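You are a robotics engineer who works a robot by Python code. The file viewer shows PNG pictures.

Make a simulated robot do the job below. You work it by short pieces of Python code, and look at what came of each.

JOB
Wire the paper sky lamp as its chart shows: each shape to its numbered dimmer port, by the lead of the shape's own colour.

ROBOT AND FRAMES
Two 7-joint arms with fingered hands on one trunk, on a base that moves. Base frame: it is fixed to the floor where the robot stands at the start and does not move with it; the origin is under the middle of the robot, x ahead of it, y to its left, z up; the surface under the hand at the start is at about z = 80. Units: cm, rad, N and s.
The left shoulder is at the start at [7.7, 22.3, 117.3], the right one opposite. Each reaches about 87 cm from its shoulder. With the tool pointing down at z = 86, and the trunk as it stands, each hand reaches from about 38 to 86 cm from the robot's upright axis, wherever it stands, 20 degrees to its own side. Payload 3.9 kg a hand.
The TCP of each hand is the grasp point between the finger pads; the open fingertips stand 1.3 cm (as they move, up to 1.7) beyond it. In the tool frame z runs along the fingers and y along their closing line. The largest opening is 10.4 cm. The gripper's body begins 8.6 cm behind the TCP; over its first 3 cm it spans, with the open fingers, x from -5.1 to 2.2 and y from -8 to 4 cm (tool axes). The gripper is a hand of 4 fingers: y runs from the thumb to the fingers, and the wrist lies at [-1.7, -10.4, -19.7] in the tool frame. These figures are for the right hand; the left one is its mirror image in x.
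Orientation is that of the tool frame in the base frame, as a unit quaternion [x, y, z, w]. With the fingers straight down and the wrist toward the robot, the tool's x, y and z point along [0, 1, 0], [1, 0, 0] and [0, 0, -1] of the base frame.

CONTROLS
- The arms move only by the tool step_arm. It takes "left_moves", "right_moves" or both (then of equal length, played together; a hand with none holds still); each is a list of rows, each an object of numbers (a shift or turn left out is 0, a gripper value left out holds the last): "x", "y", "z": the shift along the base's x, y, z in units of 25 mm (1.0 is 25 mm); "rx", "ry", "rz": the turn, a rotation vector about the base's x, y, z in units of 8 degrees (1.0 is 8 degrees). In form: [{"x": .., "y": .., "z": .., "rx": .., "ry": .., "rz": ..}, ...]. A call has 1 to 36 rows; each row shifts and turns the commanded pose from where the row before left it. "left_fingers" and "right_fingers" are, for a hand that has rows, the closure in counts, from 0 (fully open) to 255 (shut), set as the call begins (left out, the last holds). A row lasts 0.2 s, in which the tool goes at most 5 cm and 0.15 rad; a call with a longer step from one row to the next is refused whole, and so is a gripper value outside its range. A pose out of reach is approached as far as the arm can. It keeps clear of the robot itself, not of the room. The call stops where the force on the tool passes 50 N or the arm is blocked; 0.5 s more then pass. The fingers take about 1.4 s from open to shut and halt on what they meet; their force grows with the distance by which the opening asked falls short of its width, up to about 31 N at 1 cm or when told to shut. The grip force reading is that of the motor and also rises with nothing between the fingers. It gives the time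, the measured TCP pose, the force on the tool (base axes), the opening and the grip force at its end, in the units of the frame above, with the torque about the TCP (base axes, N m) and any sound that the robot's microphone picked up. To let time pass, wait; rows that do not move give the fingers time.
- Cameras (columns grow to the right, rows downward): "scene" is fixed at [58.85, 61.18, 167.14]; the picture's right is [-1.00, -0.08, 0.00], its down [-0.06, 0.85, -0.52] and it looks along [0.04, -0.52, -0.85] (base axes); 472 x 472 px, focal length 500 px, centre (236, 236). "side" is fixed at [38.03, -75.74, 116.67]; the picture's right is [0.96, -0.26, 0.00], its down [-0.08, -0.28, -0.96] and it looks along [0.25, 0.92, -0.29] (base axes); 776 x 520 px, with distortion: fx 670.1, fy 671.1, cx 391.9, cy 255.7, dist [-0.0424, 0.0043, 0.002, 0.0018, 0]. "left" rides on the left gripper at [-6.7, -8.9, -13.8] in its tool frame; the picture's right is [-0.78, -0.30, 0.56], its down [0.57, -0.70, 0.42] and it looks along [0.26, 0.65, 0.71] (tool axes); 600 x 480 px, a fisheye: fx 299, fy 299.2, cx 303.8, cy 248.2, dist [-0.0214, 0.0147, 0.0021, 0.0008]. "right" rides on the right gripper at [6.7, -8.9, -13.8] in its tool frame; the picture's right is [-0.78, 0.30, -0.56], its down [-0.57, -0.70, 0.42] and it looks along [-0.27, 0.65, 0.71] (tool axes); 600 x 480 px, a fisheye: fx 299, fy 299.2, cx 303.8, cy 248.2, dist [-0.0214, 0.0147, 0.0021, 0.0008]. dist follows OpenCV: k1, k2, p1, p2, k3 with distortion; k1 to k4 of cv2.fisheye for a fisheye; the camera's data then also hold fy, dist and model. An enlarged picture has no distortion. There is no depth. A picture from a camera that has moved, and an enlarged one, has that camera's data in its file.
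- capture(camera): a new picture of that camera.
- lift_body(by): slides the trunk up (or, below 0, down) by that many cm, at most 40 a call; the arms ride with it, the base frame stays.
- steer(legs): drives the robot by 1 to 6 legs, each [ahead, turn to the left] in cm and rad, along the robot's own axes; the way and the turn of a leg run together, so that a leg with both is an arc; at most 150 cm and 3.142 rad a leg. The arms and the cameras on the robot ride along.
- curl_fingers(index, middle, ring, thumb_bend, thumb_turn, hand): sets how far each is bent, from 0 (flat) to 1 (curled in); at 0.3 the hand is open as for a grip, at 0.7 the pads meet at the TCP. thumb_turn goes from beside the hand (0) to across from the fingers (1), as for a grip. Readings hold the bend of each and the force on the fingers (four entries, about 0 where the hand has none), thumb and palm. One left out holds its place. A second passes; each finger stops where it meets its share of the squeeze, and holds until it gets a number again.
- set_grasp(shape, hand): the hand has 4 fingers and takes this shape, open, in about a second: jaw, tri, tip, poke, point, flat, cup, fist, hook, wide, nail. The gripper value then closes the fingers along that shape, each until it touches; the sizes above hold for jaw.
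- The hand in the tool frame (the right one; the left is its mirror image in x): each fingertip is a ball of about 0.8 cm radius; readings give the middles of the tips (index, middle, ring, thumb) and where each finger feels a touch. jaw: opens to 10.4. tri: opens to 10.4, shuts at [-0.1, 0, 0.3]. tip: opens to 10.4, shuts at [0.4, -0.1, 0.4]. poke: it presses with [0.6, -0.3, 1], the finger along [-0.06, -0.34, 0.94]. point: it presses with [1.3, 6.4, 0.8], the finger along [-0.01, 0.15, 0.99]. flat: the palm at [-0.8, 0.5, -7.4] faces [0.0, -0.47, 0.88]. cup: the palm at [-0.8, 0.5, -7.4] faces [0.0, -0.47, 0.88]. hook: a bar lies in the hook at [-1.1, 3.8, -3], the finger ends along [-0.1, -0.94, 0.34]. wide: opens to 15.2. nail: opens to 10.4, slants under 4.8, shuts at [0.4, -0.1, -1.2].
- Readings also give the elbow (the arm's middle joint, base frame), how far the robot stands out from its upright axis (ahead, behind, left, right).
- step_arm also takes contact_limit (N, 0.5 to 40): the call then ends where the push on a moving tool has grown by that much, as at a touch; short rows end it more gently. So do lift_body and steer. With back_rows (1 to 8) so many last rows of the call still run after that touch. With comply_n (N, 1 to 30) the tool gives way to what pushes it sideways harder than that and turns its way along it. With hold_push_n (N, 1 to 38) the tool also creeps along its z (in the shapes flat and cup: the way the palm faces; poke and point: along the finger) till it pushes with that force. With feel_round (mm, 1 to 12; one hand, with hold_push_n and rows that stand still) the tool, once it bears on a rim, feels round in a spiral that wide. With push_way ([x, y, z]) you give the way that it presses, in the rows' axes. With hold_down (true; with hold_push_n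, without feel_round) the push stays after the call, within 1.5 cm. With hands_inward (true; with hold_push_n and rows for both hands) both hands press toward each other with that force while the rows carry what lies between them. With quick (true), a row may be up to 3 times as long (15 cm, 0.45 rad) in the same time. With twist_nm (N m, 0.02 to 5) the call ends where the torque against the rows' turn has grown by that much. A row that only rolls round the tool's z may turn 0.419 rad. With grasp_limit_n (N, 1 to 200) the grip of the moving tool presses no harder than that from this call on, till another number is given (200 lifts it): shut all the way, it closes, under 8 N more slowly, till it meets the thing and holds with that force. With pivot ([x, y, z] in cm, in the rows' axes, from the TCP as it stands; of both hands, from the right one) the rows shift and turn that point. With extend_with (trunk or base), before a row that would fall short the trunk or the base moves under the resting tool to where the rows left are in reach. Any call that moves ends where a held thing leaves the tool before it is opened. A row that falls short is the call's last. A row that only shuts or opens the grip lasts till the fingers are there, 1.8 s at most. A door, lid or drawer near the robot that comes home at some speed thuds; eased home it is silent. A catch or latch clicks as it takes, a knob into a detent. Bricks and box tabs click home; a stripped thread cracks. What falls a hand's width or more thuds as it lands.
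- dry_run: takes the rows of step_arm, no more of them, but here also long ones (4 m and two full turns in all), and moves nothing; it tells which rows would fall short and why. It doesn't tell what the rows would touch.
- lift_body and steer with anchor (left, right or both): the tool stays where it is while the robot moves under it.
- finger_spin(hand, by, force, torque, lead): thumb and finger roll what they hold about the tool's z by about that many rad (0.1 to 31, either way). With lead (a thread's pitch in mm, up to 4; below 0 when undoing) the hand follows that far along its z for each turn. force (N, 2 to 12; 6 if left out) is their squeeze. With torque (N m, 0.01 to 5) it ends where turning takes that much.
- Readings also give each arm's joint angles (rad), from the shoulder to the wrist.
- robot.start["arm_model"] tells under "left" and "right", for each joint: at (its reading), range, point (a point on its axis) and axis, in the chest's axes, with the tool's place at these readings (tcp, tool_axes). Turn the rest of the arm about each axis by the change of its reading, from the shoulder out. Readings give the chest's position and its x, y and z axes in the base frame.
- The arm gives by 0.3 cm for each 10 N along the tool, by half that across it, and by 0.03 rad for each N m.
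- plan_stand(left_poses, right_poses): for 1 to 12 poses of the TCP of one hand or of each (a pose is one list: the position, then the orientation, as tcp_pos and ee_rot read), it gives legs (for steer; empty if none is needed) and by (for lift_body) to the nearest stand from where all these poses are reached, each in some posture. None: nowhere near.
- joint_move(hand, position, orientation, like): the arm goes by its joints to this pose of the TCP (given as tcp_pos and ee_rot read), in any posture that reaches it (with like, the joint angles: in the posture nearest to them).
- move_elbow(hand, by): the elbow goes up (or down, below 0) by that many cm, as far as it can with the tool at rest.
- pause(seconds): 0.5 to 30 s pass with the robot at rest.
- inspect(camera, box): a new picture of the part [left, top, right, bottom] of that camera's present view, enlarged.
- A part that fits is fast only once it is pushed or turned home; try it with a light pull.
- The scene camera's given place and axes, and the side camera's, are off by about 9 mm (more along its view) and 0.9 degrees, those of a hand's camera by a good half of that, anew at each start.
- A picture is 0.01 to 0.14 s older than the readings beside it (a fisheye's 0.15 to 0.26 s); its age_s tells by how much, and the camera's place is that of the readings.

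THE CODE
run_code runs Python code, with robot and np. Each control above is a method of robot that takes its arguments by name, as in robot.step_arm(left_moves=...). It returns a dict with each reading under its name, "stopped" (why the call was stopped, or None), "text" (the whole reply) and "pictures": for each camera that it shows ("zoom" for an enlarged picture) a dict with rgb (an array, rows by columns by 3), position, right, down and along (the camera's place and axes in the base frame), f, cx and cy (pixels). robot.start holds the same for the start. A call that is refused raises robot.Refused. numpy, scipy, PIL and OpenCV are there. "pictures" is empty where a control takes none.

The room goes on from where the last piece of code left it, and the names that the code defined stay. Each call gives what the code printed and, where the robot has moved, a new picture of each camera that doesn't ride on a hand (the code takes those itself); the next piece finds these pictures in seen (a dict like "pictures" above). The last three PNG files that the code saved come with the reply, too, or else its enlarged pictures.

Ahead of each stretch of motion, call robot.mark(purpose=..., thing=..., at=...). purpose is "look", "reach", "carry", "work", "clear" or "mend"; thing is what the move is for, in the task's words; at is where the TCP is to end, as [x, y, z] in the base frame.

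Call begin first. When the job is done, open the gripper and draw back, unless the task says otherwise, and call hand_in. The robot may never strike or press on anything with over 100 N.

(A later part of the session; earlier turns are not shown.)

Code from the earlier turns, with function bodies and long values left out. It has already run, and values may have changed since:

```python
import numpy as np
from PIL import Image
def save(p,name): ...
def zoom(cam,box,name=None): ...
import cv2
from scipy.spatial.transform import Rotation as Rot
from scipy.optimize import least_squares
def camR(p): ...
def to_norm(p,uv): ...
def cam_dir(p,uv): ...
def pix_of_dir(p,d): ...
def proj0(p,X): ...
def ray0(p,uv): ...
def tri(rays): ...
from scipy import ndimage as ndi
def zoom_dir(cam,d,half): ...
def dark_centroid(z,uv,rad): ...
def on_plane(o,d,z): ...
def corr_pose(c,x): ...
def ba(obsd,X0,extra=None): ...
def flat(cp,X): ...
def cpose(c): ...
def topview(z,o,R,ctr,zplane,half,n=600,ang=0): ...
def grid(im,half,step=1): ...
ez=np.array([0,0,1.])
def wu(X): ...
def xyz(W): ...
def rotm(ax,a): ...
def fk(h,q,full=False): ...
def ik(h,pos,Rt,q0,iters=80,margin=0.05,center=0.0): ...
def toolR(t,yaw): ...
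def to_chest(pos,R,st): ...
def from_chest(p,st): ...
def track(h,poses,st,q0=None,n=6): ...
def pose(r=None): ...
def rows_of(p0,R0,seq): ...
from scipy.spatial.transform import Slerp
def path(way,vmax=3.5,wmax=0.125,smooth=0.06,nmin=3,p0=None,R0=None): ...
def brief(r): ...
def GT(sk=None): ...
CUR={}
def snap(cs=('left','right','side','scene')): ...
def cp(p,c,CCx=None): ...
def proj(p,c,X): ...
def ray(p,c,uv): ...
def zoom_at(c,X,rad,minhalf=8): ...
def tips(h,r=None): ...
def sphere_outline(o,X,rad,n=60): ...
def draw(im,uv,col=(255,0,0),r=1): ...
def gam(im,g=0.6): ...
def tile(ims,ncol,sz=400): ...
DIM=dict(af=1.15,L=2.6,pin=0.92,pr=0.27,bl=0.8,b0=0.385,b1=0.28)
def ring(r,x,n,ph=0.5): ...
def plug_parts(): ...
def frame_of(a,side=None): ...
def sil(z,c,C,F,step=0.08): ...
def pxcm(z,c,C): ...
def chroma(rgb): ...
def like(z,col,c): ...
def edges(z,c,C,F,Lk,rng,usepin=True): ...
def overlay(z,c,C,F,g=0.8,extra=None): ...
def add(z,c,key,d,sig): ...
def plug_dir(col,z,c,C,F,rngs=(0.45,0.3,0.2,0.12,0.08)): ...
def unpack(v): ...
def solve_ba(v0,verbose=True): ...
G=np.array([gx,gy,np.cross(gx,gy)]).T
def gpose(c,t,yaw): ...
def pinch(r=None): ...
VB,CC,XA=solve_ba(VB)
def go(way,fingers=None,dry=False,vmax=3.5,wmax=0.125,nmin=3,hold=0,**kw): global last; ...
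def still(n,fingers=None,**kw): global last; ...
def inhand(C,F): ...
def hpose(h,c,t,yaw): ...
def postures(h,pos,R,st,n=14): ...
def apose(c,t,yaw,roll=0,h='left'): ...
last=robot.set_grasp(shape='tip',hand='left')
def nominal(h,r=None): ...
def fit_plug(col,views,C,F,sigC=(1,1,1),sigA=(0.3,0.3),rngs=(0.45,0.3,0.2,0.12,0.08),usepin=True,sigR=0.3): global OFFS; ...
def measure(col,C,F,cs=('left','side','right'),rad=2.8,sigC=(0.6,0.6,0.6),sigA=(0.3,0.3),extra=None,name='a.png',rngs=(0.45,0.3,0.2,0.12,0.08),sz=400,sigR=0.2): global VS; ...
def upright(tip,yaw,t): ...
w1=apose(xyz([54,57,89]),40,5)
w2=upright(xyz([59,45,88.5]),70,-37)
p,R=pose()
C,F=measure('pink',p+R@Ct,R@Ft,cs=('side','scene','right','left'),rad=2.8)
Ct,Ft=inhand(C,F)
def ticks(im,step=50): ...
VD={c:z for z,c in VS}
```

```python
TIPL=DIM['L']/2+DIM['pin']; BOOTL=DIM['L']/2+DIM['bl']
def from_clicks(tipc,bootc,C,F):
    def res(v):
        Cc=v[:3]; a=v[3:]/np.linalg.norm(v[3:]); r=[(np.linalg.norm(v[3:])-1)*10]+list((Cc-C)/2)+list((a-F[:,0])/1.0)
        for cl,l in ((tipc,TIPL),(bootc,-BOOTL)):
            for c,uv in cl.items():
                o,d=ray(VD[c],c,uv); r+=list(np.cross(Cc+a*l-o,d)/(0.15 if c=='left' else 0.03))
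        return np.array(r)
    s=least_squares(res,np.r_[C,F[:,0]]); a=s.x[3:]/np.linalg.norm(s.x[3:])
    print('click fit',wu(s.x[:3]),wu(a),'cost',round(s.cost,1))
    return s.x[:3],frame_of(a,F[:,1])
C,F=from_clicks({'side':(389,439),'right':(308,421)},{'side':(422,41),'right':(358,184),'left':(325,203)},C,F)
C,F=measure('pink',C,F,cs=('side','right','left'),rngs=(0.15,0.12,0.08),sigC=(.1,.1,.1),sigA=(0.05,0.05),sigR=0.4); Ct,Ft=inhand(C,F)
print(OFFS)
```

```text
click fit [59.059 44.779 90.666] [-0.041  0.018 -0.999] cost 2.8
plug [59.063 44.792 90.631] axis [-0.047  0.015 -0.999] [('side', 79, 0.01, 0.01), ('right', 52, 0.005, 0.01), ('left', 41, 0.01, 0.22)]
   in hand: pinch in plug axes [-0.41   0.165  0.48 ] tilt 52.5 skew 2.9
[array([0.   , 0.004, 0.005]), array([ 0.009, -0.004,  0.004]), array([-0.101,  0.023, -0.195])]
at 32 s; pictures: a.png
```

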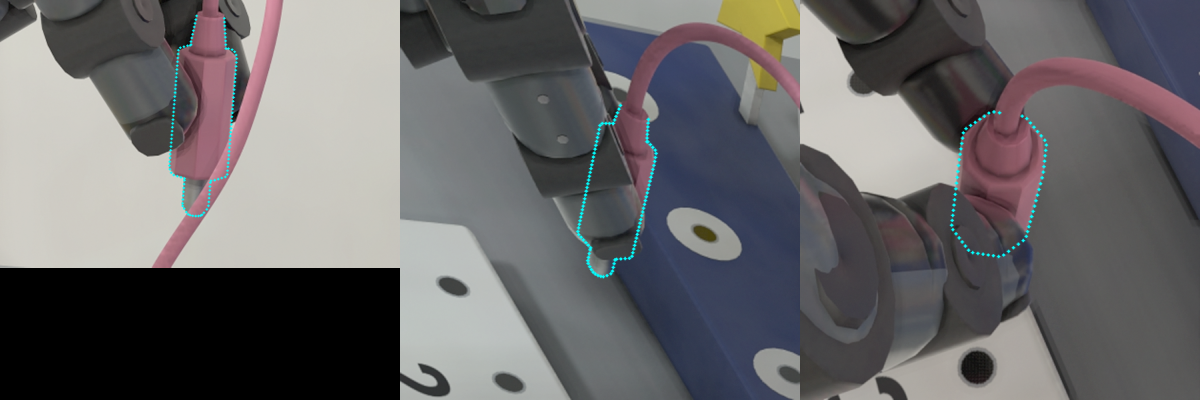

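```python
def tip_of(C,F): return C+F[:,0]*TIPL
robot.mark(purpose='carry',thing='pink lead, plug for dimmer port 6',at=[float(v) for v in upright(XA['D6']-[0,0,0.9],80,-38)[0]])
D6=wu(XA['D6']); print(D6)
way=[upright(xyz([50,42,86.5]),70,-38),upright(xyz([48,37,84.8]),72,-38),upright(xyz([53,34.5,84.2]),76,-38),upright(XA['D6']+[0,0,0.9],80,-38)]
r=go(way,dry=True,vmax=2.5)
if 'every row' in r['text']:
    go(way,vmax=2.5,hold=2); print(last.get('left_touch'))
    p,R=pose()
    C,F=measure('pink',p+R@Ct,R@Ft,cs=('side','right','left'),rngs=(0.25,0.15,0.12,0.08),sigC=(.2,.2,.2),sigA=(0.08,0.08),extra=XA['D6']); Ct,Ft=inhand(C,F)
    print('tip - port',wu(tip_of(C,F)-XA['D6']))
    save(zoom_at('side',xyz([56,32,83]),12),'b.png'); save(zoom_at('right',xyz([54,32,82]),15),'c.png')
```

```text
[58.608 33.982 82.2  ]
13 rows; every row is in reach
left fingertips at the last pose, as now bent (base frame): [[68.1, 0.9, 85.8], [63.5, 2.5, 89.5], [61.6, 3.0, 89.0], [66.5, -0.8, 85.8]]
t 35.4 stopped None tcp(w,u,z) [57.595 34.097 85.85 ] F [0.3 0.1 0.1] Tq [0.0, 0.01, 0.0] width 0.87 grip 3.1 ff [2.1, 0.1, 0.0, 0.0, 2.1, 0.1]
   tips [-0.69, 0.81, 0.36] [0.13, -1.1, 0.18] q [0.698, 0.22, -0.855, 1.443, -0.031, -1.508, 2.361] elbow [12. 35. 97.] chest [0.0, -0.09, 117.01]
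   > left joints allow a turn about the tool's z of: [6.283, -1.396]
   err [ 0.065 -0.036  0.014] [-0.34  0.32  0.34]
[[-0.77, 0.21, 0.49], None, None, [-0.3, -0.54, 0.45]]
plug [58.725 33.951 85.368] axis [-0.065  0.012 -0.998] [('side', 92, 0.009, 0.02), ('right', 31, 0.008, 0.03), ('left', 41, 0.009, 0.41)]
   in hand: pinch in plug axes [-0.408  0.455  0.611] tilt 48.7 skew 3.4
tip - port [-0.027 -0.003  0.952]
at 35 s; pictures: scene, side, a.png, b.png, c.png
```

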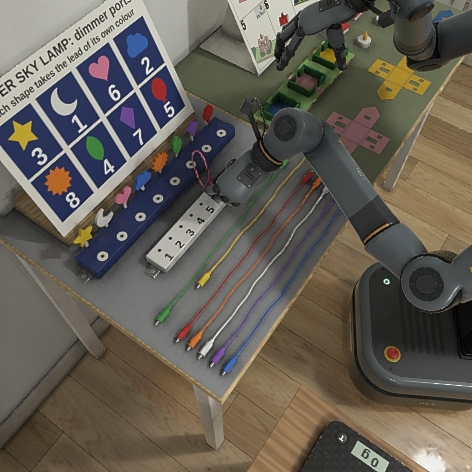

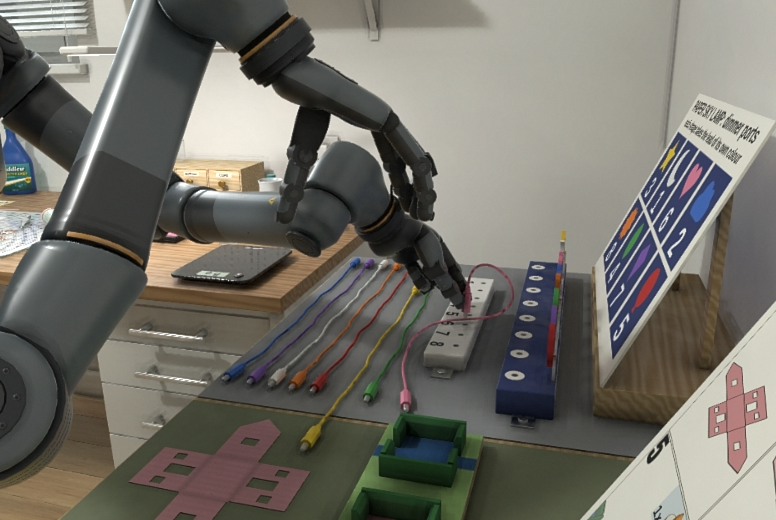

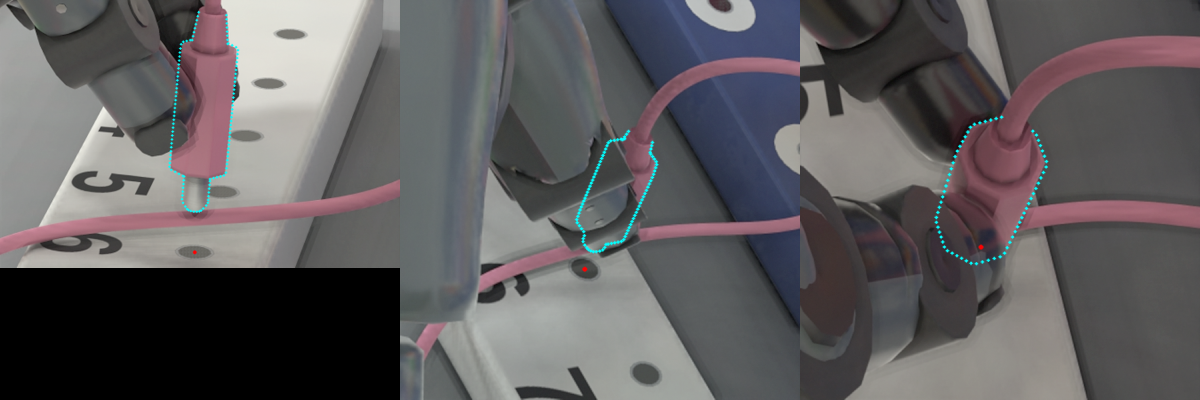

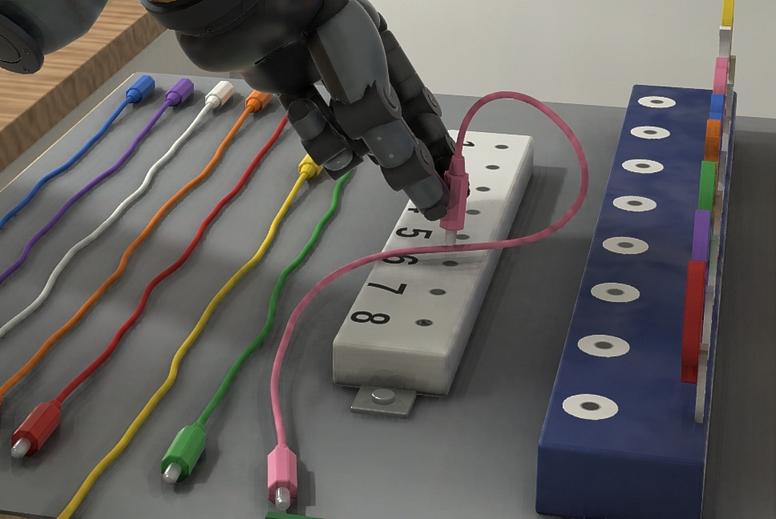

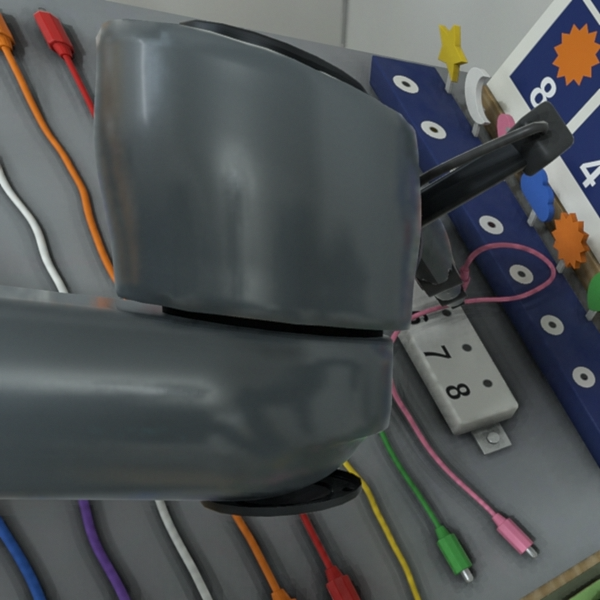

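```python
def cord_pts(z,c,col,box=None):
    L=like(z,col,c)>0.5; out=[]
    return L
zs=zoom_at('side',XA['D6']+[0,0,0.8],2.2); zr=zoom_at('right',XA['D6']+[0,0,0.5],2.5); zl=zoom_at('left',XA['D6']+[0,0,0.5],3.5)
VD={'side':zs,'right':zr,'left':zl}
for (c,z),n in zip(VD.items(),['a.png','b.png','c.png']):
    im=gam(z['rgb'],0.8); draw(im,proj(z,c,XA['D6']),r=3); Image.fromarray(ticks(im)).save(n)
```

```text
at 35 s; pictures: a.png, b.png, c.png
```

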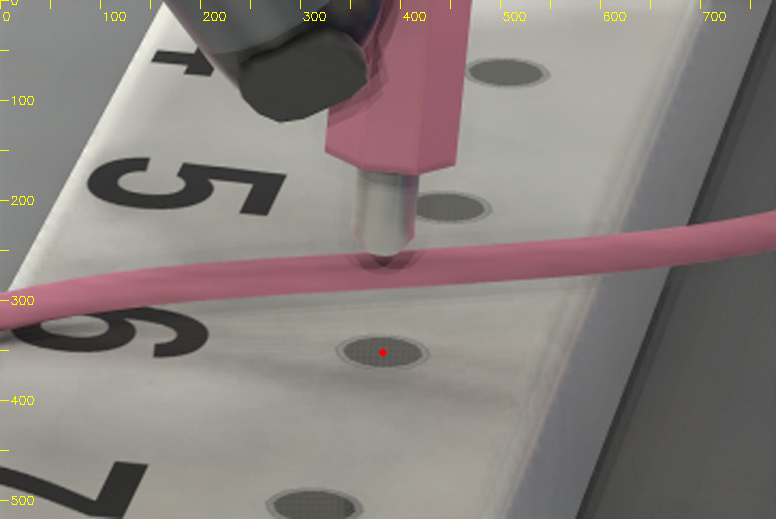

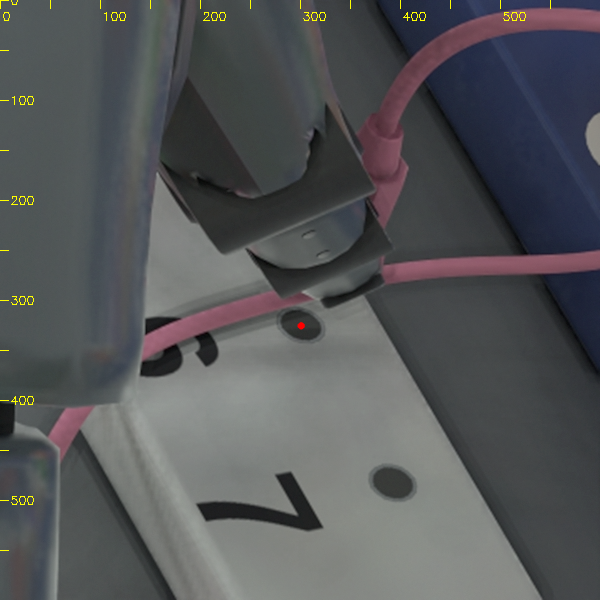

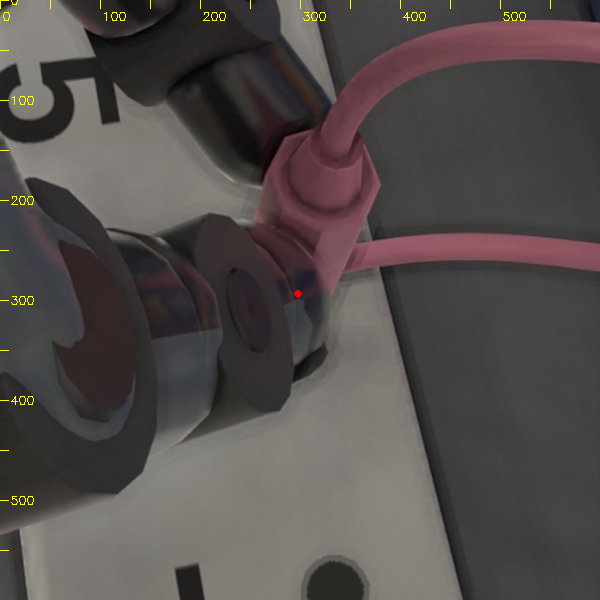

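```python
def ray_plane(r,ra,rb):
    n=np.cross(ra[1],rb[1]); return r[0]+r[1]*((ra[0]-r[0])@n)/(r[1]@n)
for uv in [(383,270),(200,284),(550,256)]:
    r=ray(zs,'side',uv)
    print(wu(ray_plane(r,ray(zr,'right',(250,312)),ray(zr,'right',(390,273)))-XA['D6']),wu(ray_plane(r,ray(zl,'left',(350,256)),ray(zl,'left',(400,249)))-XA['D6']))
```

```text
[-0.026  0.082  0.722] [-0.037  0.155  0.693]
[-1.593  0.014  0.464] [-1.653  0.363  0.318]
[1.393 0.135 0.971] [ 1.416 -0.037  1.042]
at 35 s; pictures: none, as the robot has not moved
```

```python
p,R=pose(); d0=XA['D6']-tip_of(C,F)
def rel(w,u,z): return (p+d0+xyz([w,u,z]),R)
seq=[rel(0,0.45,0.95),rel(0,0.9,0.8),rel(0,1.0,0.4),rel(0,0.7,0.2),rel(0,0.1,0.18),rel(0,-0.5,0.18),rel(0,-0.85,0.18),rel(0,-0.6,0.18),rel(0,-0.15,0.16),rel(0,0,0.15)]
last=robot.step_arm(left_moves=rows_of(p,R,seq)+[dict(x=0.0)]); brief(last); print(last.get('left_touch'))
p,R=pose()
C,F=measure('pink',p+R@Ct,R@Ft,cs=('side','right','left'),rngs=(0.25,0.15,0.12,0.08),sigC=(.2,.2,.2),sigA=(0.08,0.08),extra=XA['D6'],sz=450); Ct,Ft=inhand(C,F)
print('tip - port',wu(tip_of(C,F)-XA['D6']))
save(zoom_at('side',XA['D6']+[0,0,1.2],3.5),'b.png')
```

```text
t 37.7 stopped None tcp(w,u,z) [57.635 34.109 84.99 ] F [-0.5  0.1  0.1] Tq [0.01, 0.01, 0.01] width 0.88 grip 3.8 ff [2.0, 0.0, 0.0, 0.1, 2.2, 0.0]
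   tips [-0.69, 0.81, 0.36] [0.13, -1.1, 0.18] q [0.688, 0.213, -0.857, 1.424, -0.044, -1.489, 2.363] elbow [12. 35. 96.] chest [0.0, -0.08, 117.01]
   > left joints allow a turn about the tool's z of: [6.283, -1.396]
[[-0.71, 0.18, 0.47], None, None, [-0.31, -0.67, 0.4]]
plug [58.778 33.81  84.602] axis [-0.072 -0.001 -0.997] [('side', 88, 0.009, 0.02), ('right', 35, 0.008, 0.03), ('left', 43, 0.011, 0.17)]
   in hand: pinch in plug axes [-0.309  0.367  0.701] tilt 48.5 skew 2.6
tip - port [ 0.011 -0.175  0.187]
at 38 s; pictures: scene, side, a.png, b.png
```

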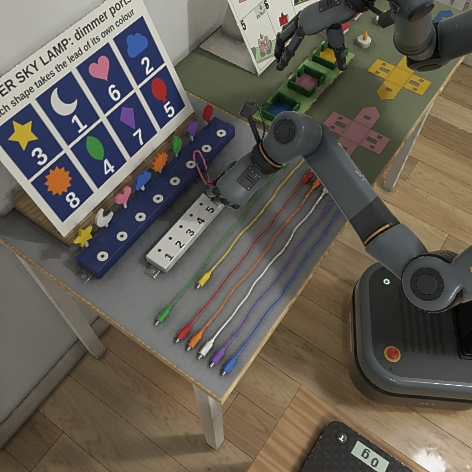

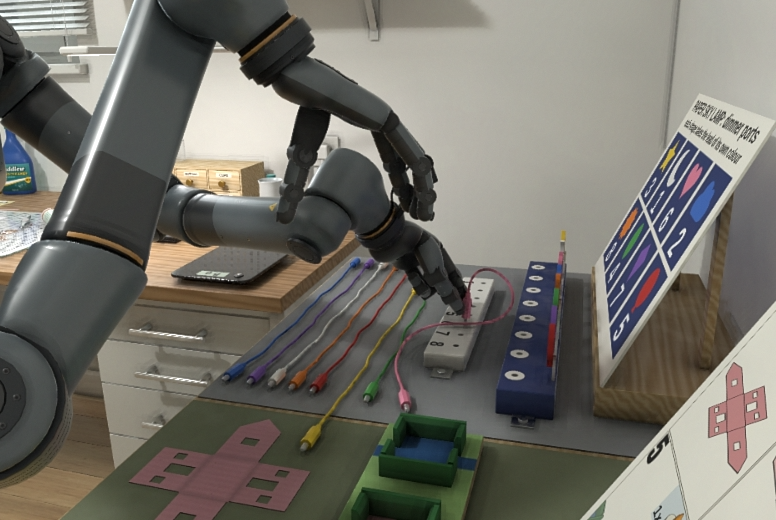

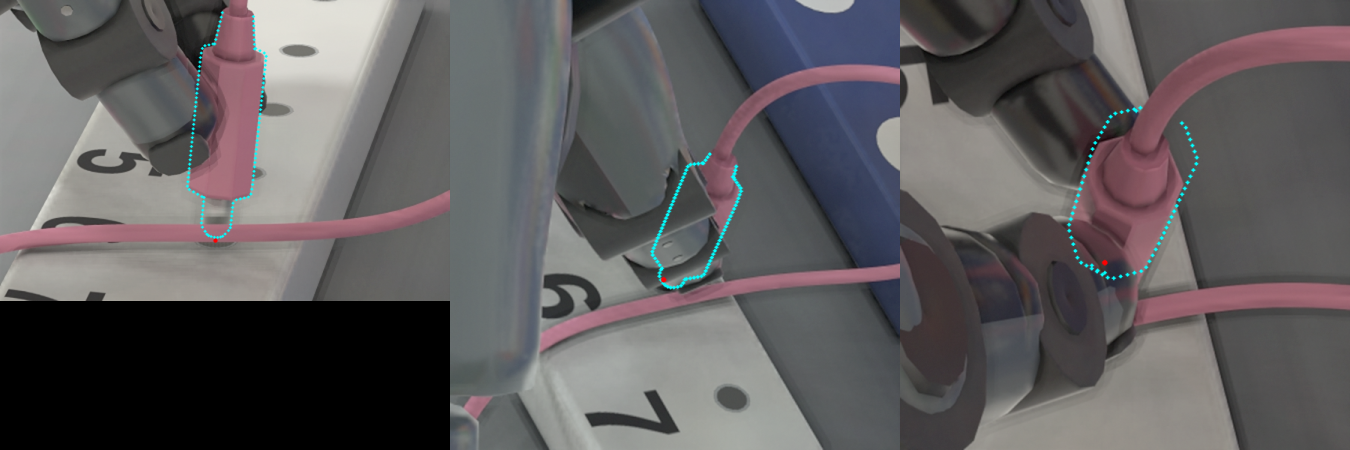

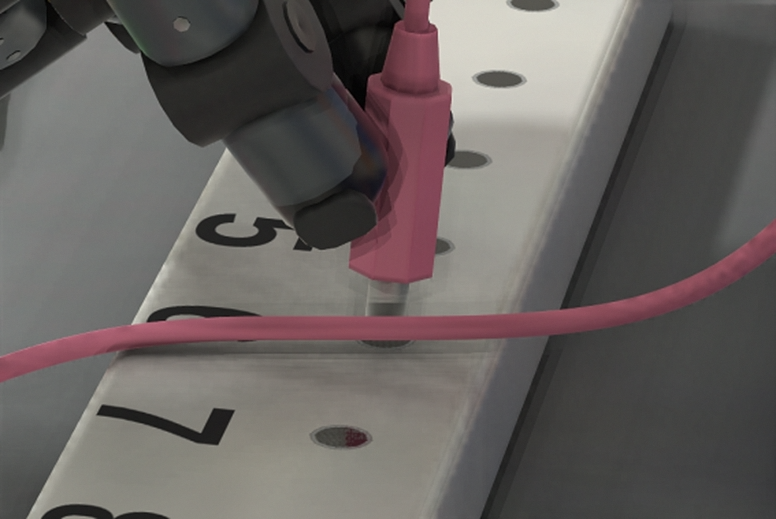

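```python
def cp(p,c,CCx=None):
    if 'fix' in p: return p['fix']
    x=(CCx or CC)[c]; R=camR(p)
    return np.asarray(p['position'])+R@x[:3], R@Rot.from_rotvec(x[3:]).as_matrix()
def zoom_at(c,X,rad,minhalf=8):
    p=CUR[c]; o,R=cp(p,c); uv=proj(p,c,X)[0]; half=max(minhalf,p['f']*rad/np.linalg.norm(X-o))
    H,W=p['rgb'].shape[:2]
    if not(2<uv[0]<W-2 and 2<uv[1]<H-2): return None
    box=[max(0,int(round(uv[0]-half))),max(0,int(round(uv[1]-half))),min(W,int(round(uv[0]+half))),min(H,int(round(uv[1]+half)))]
    z=dict(zoom(c,box))
    if 'fix' in p: z['fix']=p['fix']
    return z
SOCK=['D%d'%i for i in range(1,9)]+['L%d'%i for i in range(1,9)]
FILLED=set()
def find_socket(z,c,k,half=1.3,n=104):
    """centre of the dark hole in a rectified top view; None if it is not clean"""
    o,R=cp(z,c); X=XA[k]; im=topview(z,o,R,X,X[2],half,n,0).astype(np.float32); g=cv2.GaussianBlur(im.mean(2),(0,0),1.0); s=n/(2*half)
    yy,xx=np.mgrid[-26:27,-26:27]; rr=np.hypot(xx,yy)/s
    T=np.where(rr<0.36,-1.,1.).astype(np.float32); Mk=((rr<0.28)|((rr>0.44)&(rr<0.66))).astype(np.float32)
    T=(T-(T*Mk).sum()/Mk.sum())*Mk
    num=cv2.filter2D(g,-1,T); m1=cv2.filter2D(g,-1,Mk/Mk.sum()); m2=cv2.filter2D(g*g,-1,Mk/Mk.sum())
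    ncc=num/np.sqrt((T*T).sum()*Mk.sum()*np.maximum(m2-m1*m1,4)); ncc[:26]=ncc[-26:]=-1; ncc[:,:26]=ncc[:,-26:]=-1
    j,i=np.unravel_index(ncc.argmax(),ncc.shape)
    if ncc[j,i]<0.93: return None
    Y,Xg=np.mgrid[:n,:n]; r2=np.hypot(Xg-i,Y-j)/s
    lo=np.median(g[r2<0.2]); hi=np.median(g[(r2>0.48)&(r2<0.62)]); w=np.clip((hi-g)/(hi-lo)*1.6-0.3,0,1)*(r2<0.52)
    if hi-lo<15: return None
    ci,cj=(w*Xg).sum()/w.sum(),(w*Y).sum()/w.sum(); sv=np.linspace(-half,half,n)
    P=X+np.array([-np.interp(cj,np.arange(n),sv),-np.interp(ci,np.arange(n),sv),0]); d=R.T@(P-o)
    return d/np.linalg.norm(d),P-X
LEFTOBS=[]
def fix_left(verbose=True):
    p=CUR['left']=dict(CUR['left']); p.pop('fix',None); o,R=cp(p,'left'); ob=[]
    for k in SOCK:
        if k in FILLED: continue
        d=R.T@(XA[k]-o); 
        if d[2]/np.linalg.norm(d)<0.45: continue
        z=zoom_at('left',XA[k],2.2)
        if z is None: continue
        f=find_socket(z,'left',k)
        if f is not None: ob.append((k,f[0],f[1]))
    def ps(v): return o+v[:3],Rot.from_rotvec(v[3:]).as_matrix()@R
    def res(v):
        o2,R2=ps(v); r=[v/np.array([.2,.2,.2,.004,.004,.004])]
        for k,d,_ in ob: r.append(np.cross(XA[k]-o2,R2@d)/0.015)
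        return np.concatenate(r)
    s=least_squares(res,np.zeros(6),loss='soft_l1',f_scale=2); p['fix']=ps(s.x)
    LEFTOBS.append((dict(position=p['position'],R=camR(p)),pose(),ob))
    if verbose: print('left fix',[k for k,_,_ in ob],wu(s.x[:3]),np.degrees(s.x[3:]).round(2),'cost',round(s.cost,1))
    return len(ob)
def measure(col,C,F,cs=('left','side','right'),rad=2.8,sigC=(0.2,0.2,0.2),sigA=(0.08,0.08),extra=None,name='a.png',rngs=(0.3,0.2,0.12,0.08),sz=450,sigR=0.2,fix=True):
    snap(cs); global LSIG
    LSIG=0.04 if (fix and 'left' in cs and fix_left()>=3) else 0.15
    vs=[(zoom_at(c,C+0.5*F[:,0],rad),c) for c in cs]; vs=[v for v in vs if v[0] is not None]
    C,F,info,E=fit_plug(col,vs,C,F,sigC=sigC,sigA=sigA,rngs=rngs,sigR=sigR)
    print('plug',wu(C),'axis',wu(F[:,0]),info)
    Image.fromarray(tile([overlay(z,c,C+o,F,0.7,extra) for (z,c),o in zip(vs,OFFS)],len(vs),sz if len(vs)<4 else 340)).save(name)
    global VS,VD; VS=vs; VD={c:z for z,c in vs}
    return C,F
def fit_plug(col,views,C,F,sigC=(1,1,1),sigA=(0.3,0.3),rngs=(0.45,0.3,0.2,0.12,0.08),usepin=True,sigR=0.3):
    C0=np.array(C,float);F0=F.copy(); n=len(views); v=np.zeros(6+3*n)
    def ps(v,i=None):
        C=C0+F0@v[:3]
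        if i is not None: C=C+v[6+3*i:9+3*i]
        return C,F0@Rot.from_rotvec([0,v[3],v[4]]).as_matrix()@rotm(np.array([1.,0,0]),v[5])
    sg=np.r_[sigC,sigA,sigR,np.concatenate([[LSIG if c=='left' else 0.03]*3 for z,c in views])]
    Ls=[like(z,col,c) for z,c in views]
    for rng in rngs:
        E=[edges(z,c,*ps(v,i),Ls[i],rng,usepin) for i,(z,c) in enumerate(views)]
        def res(v):
            r=[v/sg]
            for i,((z,c),(M,N,Q,sc)) in enumerate(zip(views,E)):
                if len(M):
                    C,F=ps(v,i); e=((proj(z,c,C+M@F.T)-Q)*N).sum(1)/sc/max(0.025,rng/4)
                    r.append(np.sign(e)*np.sqrt(np.log1p(e*e)))
            return np.concatenate(r)
        s=least_squares(res,v); v=s.x
    C,F=ps(v); info=[]
    global OFFS; OFFS=[v[6+3*i:9+3*i] for i in range(n)]
    for i,((z,c),e) in enumerate(zip(views,E)):
        Ci,_=ps(v,i)
        info.append((c,len(e[0]),round(float(np.median(np.abs(((proj(z,c,Ci+e[0]@F.T)-e[2])*e[1]).sum(1)/e[3]))),3) if len(e[0]) else None,round(float(np.linalg.norm(OFFS[i])),2)))
    return C,F,info,E
C,F=measure('pink',C,F,cs=('side','right','left'),extra=XA['D6'],rngs=(0.4,0.3,0.2,0.12,0.08)); Ct,Ft=inhand(C,F)
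print('tip - port',wu(tip_of(C,F)-XA['D6']))
```

```text
left fix ['D1', 'D2', 'D3', 'D7', 'D8', 'L1', 'L2', 'L3', 'L4', 'L5', 'L6', 'L7'] [0.161 0.081 0.158] [-0.28 -0.03  0.03] cost 1.5
plug [58.777 33.78  84.601] axis [-0.071 -0.009 -0.997] [('side', 86, 0.01, 0.02), ('right', 35, 0.009, 0.01), ('left', 50, 0.005, 0.02)]
   in hand: pinch in plug axes [-0.311  0.285  0.744] tilt 48.6 skew 2.2
tip - port [ 0.011 -0.222  0.187]
at 38 s; pictures: a.png
```

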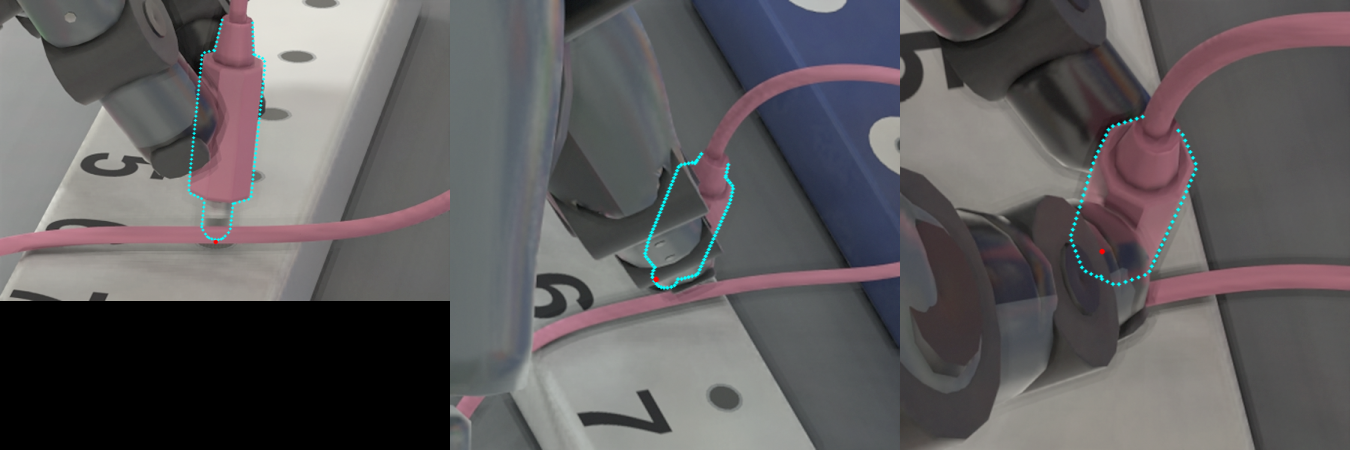

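```python
def align(sock,h,C,F):
    """hand pose that turns the measured plug upright with its pin's end h over the socket"""
    p,R=pose(); a=F[:,0]; ax=np.cross(a,-ez); Q=rotm(ax,np.arctan2(np.linalg.norm(ax),-a[2]))
    return XA[sock]+[0,0,h]+Q@(p-tip_of(C,F)),Q@R
robot.mark(purpose='work',thing='pink plug into dimmer port 6',at=[float(v) for v in align('D6',-0.92,C,F)[0]])
a1=align('D6',0.12,C,F); a2=align('D6',-0.7,C,F)
p,R=pose()
seq=[((p+a1[0])/2,Slerp([0,1],Rot.from_matrix(np.array([R,a1[1]])))(0.5).as_matrix()),a1,a1]+[(a1[0]+(a2[0]-a1[0])*s,a1[1]) for s in (0.25,0.5,0.75,1)]
last=robot.step_arm(left_moves=rows_of(p,R,seq)+[dict(x=0.0)],contact_limit=2.0); brief(last); print(last.get('left_touch'))
p,R=pose()
C,F=measure('pink',p+R@Ct,R@Ft,cs=('side','right','left'),extra=XA['D6'],rngs=(0.4,0.3,0.2,0.12,0.08)); Ct,Ft=inhand(C,F)
print('tip - port',wu(tip_of(C,F)-XA['D6']))
```

```text
t 39.7 stopped stopped in row 8 (left hand): the held thing left the tool; the commanded pose is now the measured one tcp(w,u,z) [57.546 34.3   84.19 ] F [-0.1 -0.3 -0.1] Tq [0.01, -0.02, -0.01] width 0.02 grip 2.2 ff [0.0, 0.0, 0.0, 0.0, 0.0, 0.0]
   tips [-0.71, 0.45, 0.53] [0.0, -0.87, 0.25] q [0.641, 0.232, -0.873, 1.442, -0.11, -1.414, 2.417] elbow [11. 35. 96.] chest [0.01, -0.09, 117.01]
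   > left joints allow a turn about the tool's z of: [1.571, -1.396]
   > stopped in row 8 (left hand): the held thing left the tool; the commanded pose is now the measured one
None
left fix ['D1', 'D2', 'D3', 'D4', 'D7', 'D8', 'L1', 'L2', 'L3', 'L4', 'L5', 'L6', 'L7'] [0.225 0.056 0.188] [-0.29 -0.06  0.02] cost 2.6
plug [58.676 33.922 84.029] axis [-0.004 -0.017 -1.   ] [('side', 6, 0.004, 0.01), ('right', 8, 0.012, 0.01), ('left', 0, None, 0.0)]
   in hand: pinch in plug axes [-0.132  0.242  0.576] tilt 48.7 skew 1.1
tip - port [ 0.059 -0.097 -0.391]
at 42 s; pictures: scene, side, a.png
```

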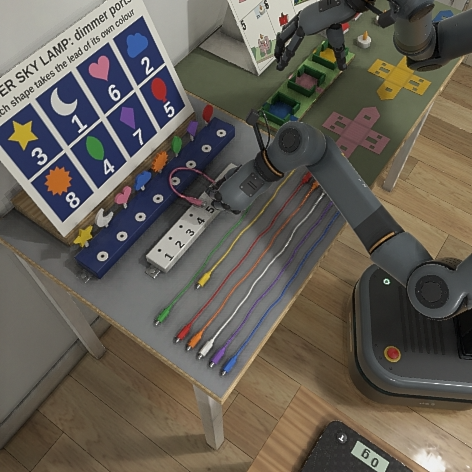

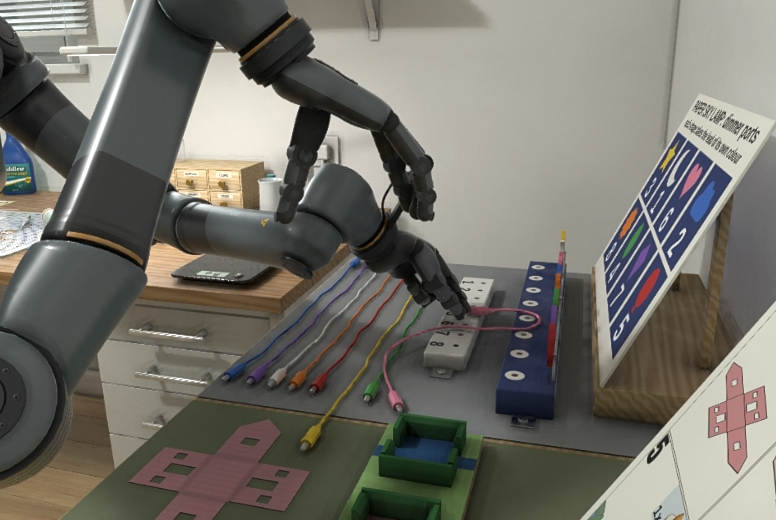

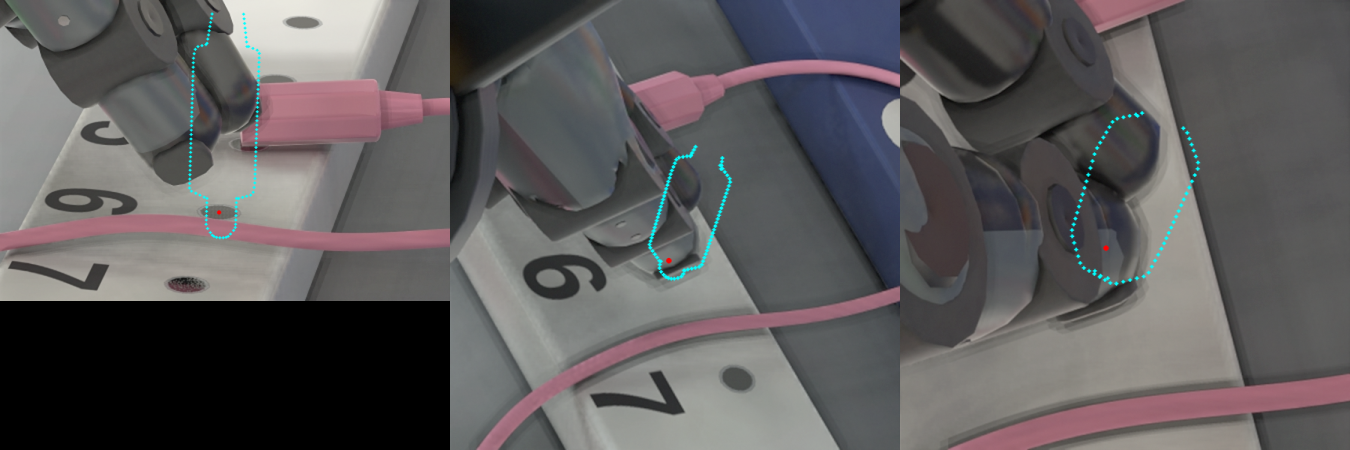

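```python
snap()
za=zoom_at('side',xyz([60,31,82]),11); zb=zoom_at('scene',xyz([61,32,82]),12); zc=zoom_at('left',xyz([62,34,82.5]),9)
for z,n in ((za,'a.png'),(zb,'b.png'),(zc,'c.png')): Image.fromarray(ticks(gam(z['rgb'],0.85))).save(n)
```

```text
at 42 s; pictures: a.png, b.png, c.png
```

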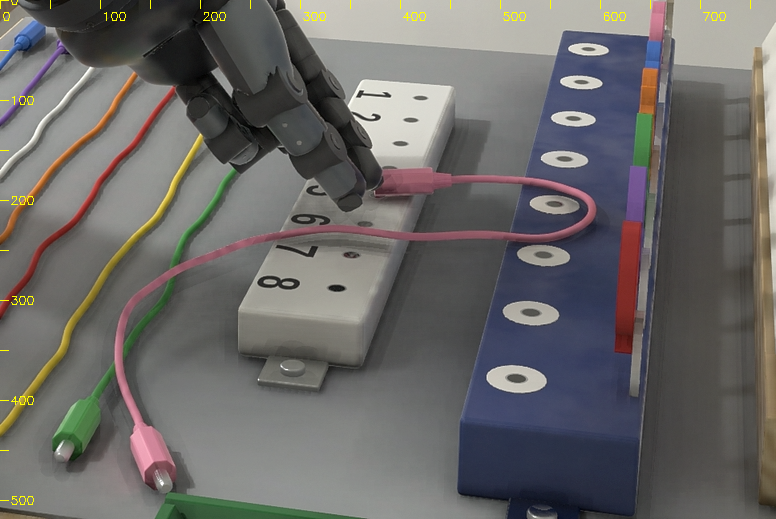

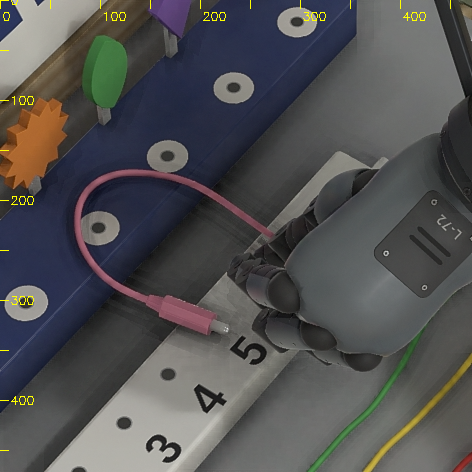

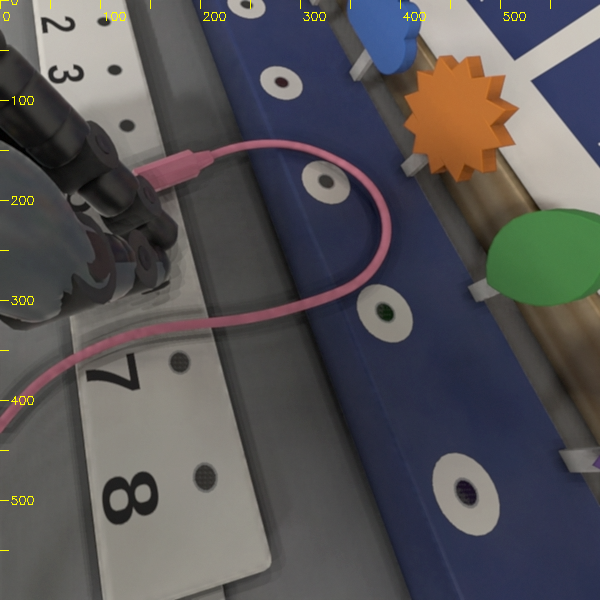

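```python
def pose(r=None,h='left'):
    r=r or last
    return np.array(r[h+'_tcp_pos'],float),Rot.from_quat(r[h+'_ee_rot']).as_matrix()
def brief(r,hands=('left',)):
    print('t',r['time_s'],'stopped',r['stopped'])
    for h in hands:
        p,R=pose(r,h)
        print('  ',h[0].upper(),wu(p).round(2),'F',wu(np.array(r.get(h+'_mean force',r[h+'_wrist_force']))).round(1),'w',r[h+'_gripper_width'],'grip',r[h+'_grip_force'],'ff',r[h+'_finger forces'],'touch',r.get(h+'_touch'),'q',np.round(r[h+'_joint angles'],2),'elb',wu(np.array(r[h+'_elbow'])).round(0))
    known=('time_s','left_','right_','trunk travel','robot x','stands out','chest','left joints allow','right joints allow','stopped in')
    for l in r['text'].split('\n'):
        if not l.startswith(known): print('   >',l)
def pathn(way,p0,R0,vmax,wmax,n=None,nmin=3):
    ps=[p0]+[np.asarray(w[0],float) for w in way]; Rs=Rot.from_matrix(np.array([R0]+[w[1] for w in way]))
    seg=[way[i][2] if len(way[i])>2 else max(np.linalg.norm(ps[i+1]-ps[i])/vmax,(Rs[i+1]*Rs[i].inv()).magnitude()/wmax,1e-3) for i in range(len(way))]
    t=np.r_[0,np.cumsum(seg)]; T=t[-1]
    if n is None: return max(nmin,int(np.ceil(T+2)))
    N=600; s=np.linspace(0,T,N)
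    P=np.stack([np.interp(s,t,np.array(ps)[:,k]) for k in range(3)],1)
    Q=Slerp(t,Rs)(np.clip(s,0,T)).as_quat()
    for i in range(1,N):
        if Q[i]@Q[i-1]<0: Q[i]*=-1
    if len(way)>1:
        sg=min(0.6/T*N,N/14)
        def sm(A):
            pad=int(4*sg)+1
            B=np.vstack([2*A[0]-A[pad:0:-1],A,2*A[-1]-A[-2:-pad-2:-1]])
            return ndi.gaussian_filter1d(B,sg,axis=0)[pad:-pad]
        P=sm(P);Q=sm(Q)
    v=np.ones(n)
    if n>=5: v[0]=v[-1]=0.3; v[1]=v[-2]=0.7
    elif n>=3: v[0]=v[-1]=0.6
    out=[]
    for x in np.cumsum(v)/v.sum():
        out.append((np.array([np.interp(x*T,s,P[:,k]) for k in range(3)]),Rot.from_quat([np.interp(x*T,s,Q[:,k]) for k in range(4)]).as_matrix()))
    out[-1]=(ps[-1],Rs[-1].as_matrix())
    return out
def mv(L=None,R=None,lf=None,rf=None,dry=False,check=True,vmax=3.5,wmax=0.125,nmin=3,hold=0,**kw):
    global last
    W={h:w for h,w in (('left',L),('right',R)) if w is not None}
    n=max(pathn(w,*pose(None,h),vmax,wmax,None,nmin) for h,w in W.items())
    args={}; seqs={}
    for h,w in W.items():
        p0,R0=pose(None,h); seqs[h]=pathn(w,p0,R0,vmax,wmax,n); args[h+'_moves']=rows_of(p0,R0,seqs[h])+[dict(x=0.0)]*hold
    if dry or check:
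        r=robot.dry_run(**args); ok='every row is in reach' in r['text']
        if dry or not ok: print(n,'rows;',r['text'].split('left fingertips')[0].split('right fingertips')[0])
        if dry: return ok
        if not ok: raise RuntimeError('not in reach')
    if lf is not None: args['left_fingers']=int(lf)
    if rf is not None: args['right_fingers']=int(rf)
    last=robot.step_arm(**args,**kw); brief(last,tuple(W))
    for h in W:
        e=wu(pose(None,h)[0]-seqs[h][-1][0])
        if np.linalg.norm(e)>0.25: print('   off',h,e)
    return last
def mark(purpose,thing,at): robot.mark(purpose=purpose,thing=thing,at=[round(float(v),1) for v in at])
st=(10,0,0,117.1)
for h,nm,c,t,yaw in [('left','L1',XA['L1']+[0,0,1.6],-33,60),('left','L8',XA['L8']+[0,0,1.6],-33,60),('left','D1',XA['D1']+[0,0,1.6],-33,98),('left','D7',XA['D7']+[0,0,1.6],-33,98),('left','blueA',XA['blueA'],53,0),('left','high',xyz([40,60,102]),-35,20),
                     ('right','ring now',xyz([62,31.6,82]),25,90),('right','ring up',xyz([58,34,107]),35,70),('right','ring hang',xyz([40,45,90]),50,0),('right','over L1',xyz([64,54,106]),45,0),('right','over L8',xyz([64,18,104]),45,0)]:
    o=postures(h,*hpose(h,c,t,yaw),st,n=5); print(h,nm,len(o),[] if not o else ('%.2f'%o[0][0],o[0][1].round(0),o[0][3].round(2)))
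w=[apose(xyz([53,35.5,88.5]),-40,80),apose(xyz([40,50,96]),-35,60)]
mark('mend','pink lead',w[-1][0])
mv(L=w,lf=190)
last=robot.steer(legs=[[10,0]]); brief(last,('left','right')); print(last['robot x, y, heading'],last['chest position'])
```

```text
left L1 5 ('1.01', array([ 18.,  52., 106.]), array([ 0.93,  0.74, -1.1 ,  1.29,  0.55, -0.89,  1.99]))
left L8 5 ('0.47', array([25., 37., 99.]), array([ 0.86,  0.09, -1.22,  1.46,  0.09, -1.53,  2.41]))
left D1 5 ('0.43', array([17., 35., 92.]), array([ 0.45,  0.05, -0.44,  1.44, -0.46, -1.57,  2.16]))
left D7 5 ('0.20', array([18., 26., 92.]), array([ 0.39, -0.2 , -0.77,  1.41, -0.62, -1.81,  2.41]))
left blueA 5 ('0.55', array([-9., 32., 91.]), array([-0.37,  0.37, -0.23,  1.96, -0.78, -0.63,  0.22]))
left high 4 ('0.51', array([ -7.,  54., 121.]), array([ 0.15,  1.71, -0.14,  2.  ,  1.89, -0.78,  0.68]))
right ring now 5 ('0.94', array([ 52., -10., 102.]), array([ 0.77,  0.63, -0.78,  1.46,  1.38, -1.07,  0.03]))
right ring up 3 ('0.51', array([ 53.,  -7., 104.]), array([ 0.86,  0.56, -0.39,  1.84,  1.22, -1.5 ,  0.79]))
right ring hang 5 ('0.39', array([42., -0., 94.]), array([ 0.65,  0.13, -1.31,  1.82, -0.23, -1.61,  2.62]))
right over L1 4 ('0.57', array([ 49.,   8., 110.]), array([ 1.25,  0.17, -0.91,  1.25,  0.38, -1.38,  2.23]))
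right over L8 4 ('0.17', array([33., -1., 90.]), array([ 0.29, -0.13, -0.08,  2.34, -0.15, -1.77,  1.14]))
t 44.1 stopped None
   L [39.45 50.22 96.12] F [-0.7 -0.6  0.6] w 2.76 grip 0.0 ff [0.0, 0.0, 0.1, 0.1, 0.1, 0.0] touch None q [ 0.26  0.86 -0.33  2.17  0.44 -1.39  1.73] elb [-7. 46. 99.]
t 45.9 stopped None
   L [48.09 55.26 96.25] F [-0.2  0.2  0.3] w 2.76 grip 0.0 ff [0.0, 0.0, 0.0, 0.0, 0.0, 0.0] touch None q [ 0.26  0.86 -0.33  2.17  0.44 -1.39  1.73] elb [ 1. 51. 99.]
   R [ 60.18  14.55 102.92] F [-0.5  0.2  0. ] w 10.39 grip 0.1 ff [0.0, 0.0, 0.0, 0.0, 0.1, 0.1] touch None q [ 0.44  0.52 -0.28  2.39  0.4  -2.    0.7 ] elb [ 46. -13.  96.]
[9.79, 0.31, 0.001] [9.97, -0.02, 117.05]
at 46 s; pictures: scene, side
```

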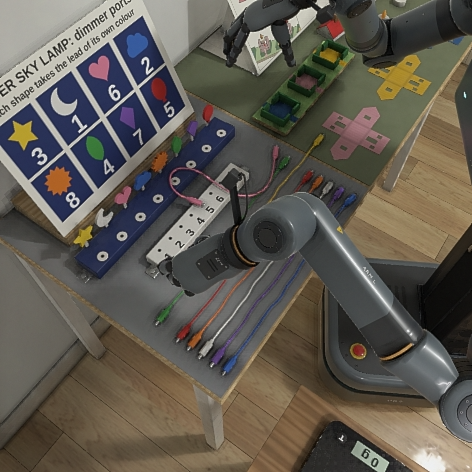

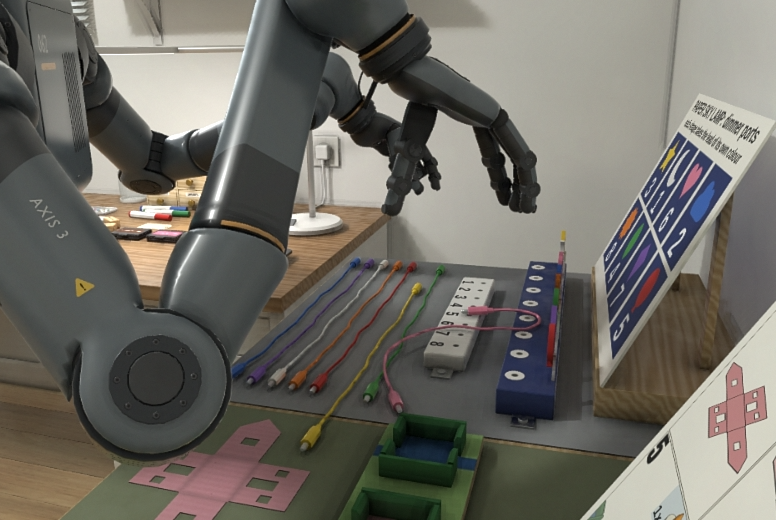

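```python
def fix_hand(c,verbose=True):
    p=CUR[c]=dict(CUR[c]); p.pop('fix',None); o,R=cp(p,c); ob=[]
    for k in SOCK:
        if k in FILLED: continue
        d=R.T@(XA[k]-o)
        if d[2]/np.linalg.norm(d)<0.45: continue
        z=zoom_at(c,XA[k],2.2)
        if z is None: continue
        f=find_socket(z,c,k)
        if f is not None: ob.append((k,f[0],f[1]))
    def ps(v): return o+v[:3],Rot.from_rotvec(v[3:]).as_matrix()@R
    def res(v):
        o2,R2=ps(v); r=[v/np.array([.2,.2,.2,.004,.004,.004])]
        for k,d,_ in ob: r.append(np.cross(XA[k]-o2,R2@d)/0.015)
        return np.concatenate(r)
    s=least_squares(res,np.zeros(6),loss='soft_l1',f_scale=2); p['fix']=ps(s.x)
    LEFTOBS.append((c,dict(position=p['position'],R=camR(p)),pose(None,c),ob))
    if verbose: print(c,'fix',len(ob),wu(s.x[:3]),np.degrees(s.x[3:]).round(2),'cost',round(s.cost,1))
    return len(ob)
def cord_cloud(col,views,centre,half,step=0.12,thr=0.5):
    """voxels round centre (work-frame box) that show the colour in every view"""
    g=[np.arange(-h,h+1e-6,step) for h in half]; Wg=np.stack(np.meshgrid(*g,indexing='ij'),-1).reshape(-1,3)+wu(centre); X=xyz(Wg); ok=np.ones(len(X),bool)
    for z,c in views:
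        L=like(z,col,c); uv=proj(z,c,X[ok]); v=ndi.map_coordinates(L,[uv[:,1],uv[:,0]],order=1,cval=0); ok[np.where(ok)[0][v<thr]]=False
    return Wg[ok]
snap(); fix_hand('right'); fix_hand('left')
ctr=xyz([61.5,31.6,83]); vs=[(zoom_at(c,ctr,5),c) for c in ('side','scene','right')]
Wc=cord_cloud('pink',vs,ctr,(5,2,1.5))
for w_ in np.arange(57,66.1,1):
    m=np.abs(Wc[:,0]-w_)<0.15
    if m.any(): print(w_,Wc[m].mean(0),m.sum())
save(CUR['right'],'a.png')
```

```text
right fix 15 [ 0.292  0.131 -0.151] [-0.04  0.07 -0.05] cost 1.7
left fix 12 [0.305 0.114 0.033] [-0.22  0.18 -0.07] cost 3.4
57.0 [56.98  31.652 82.748] 20
58.0 [58.005 31.658 82.875] 13
59.0 [59.013 31.576 82.933] 17
60.0 [59.98  31.509 82.913] 22
61.0 [61.    31.415 82.925] 16
62.0 [62.015 31.395 83.065] 24
63.0 [62.98  31.415 83.21 ] 24
64.0 [64.    31.486 83.3  ] 14
65.0 [65.025 31.645 83.256] 22
66.0 [65.98  31.932 83.17 ] 23
at 46 s; pictures: a.png
```

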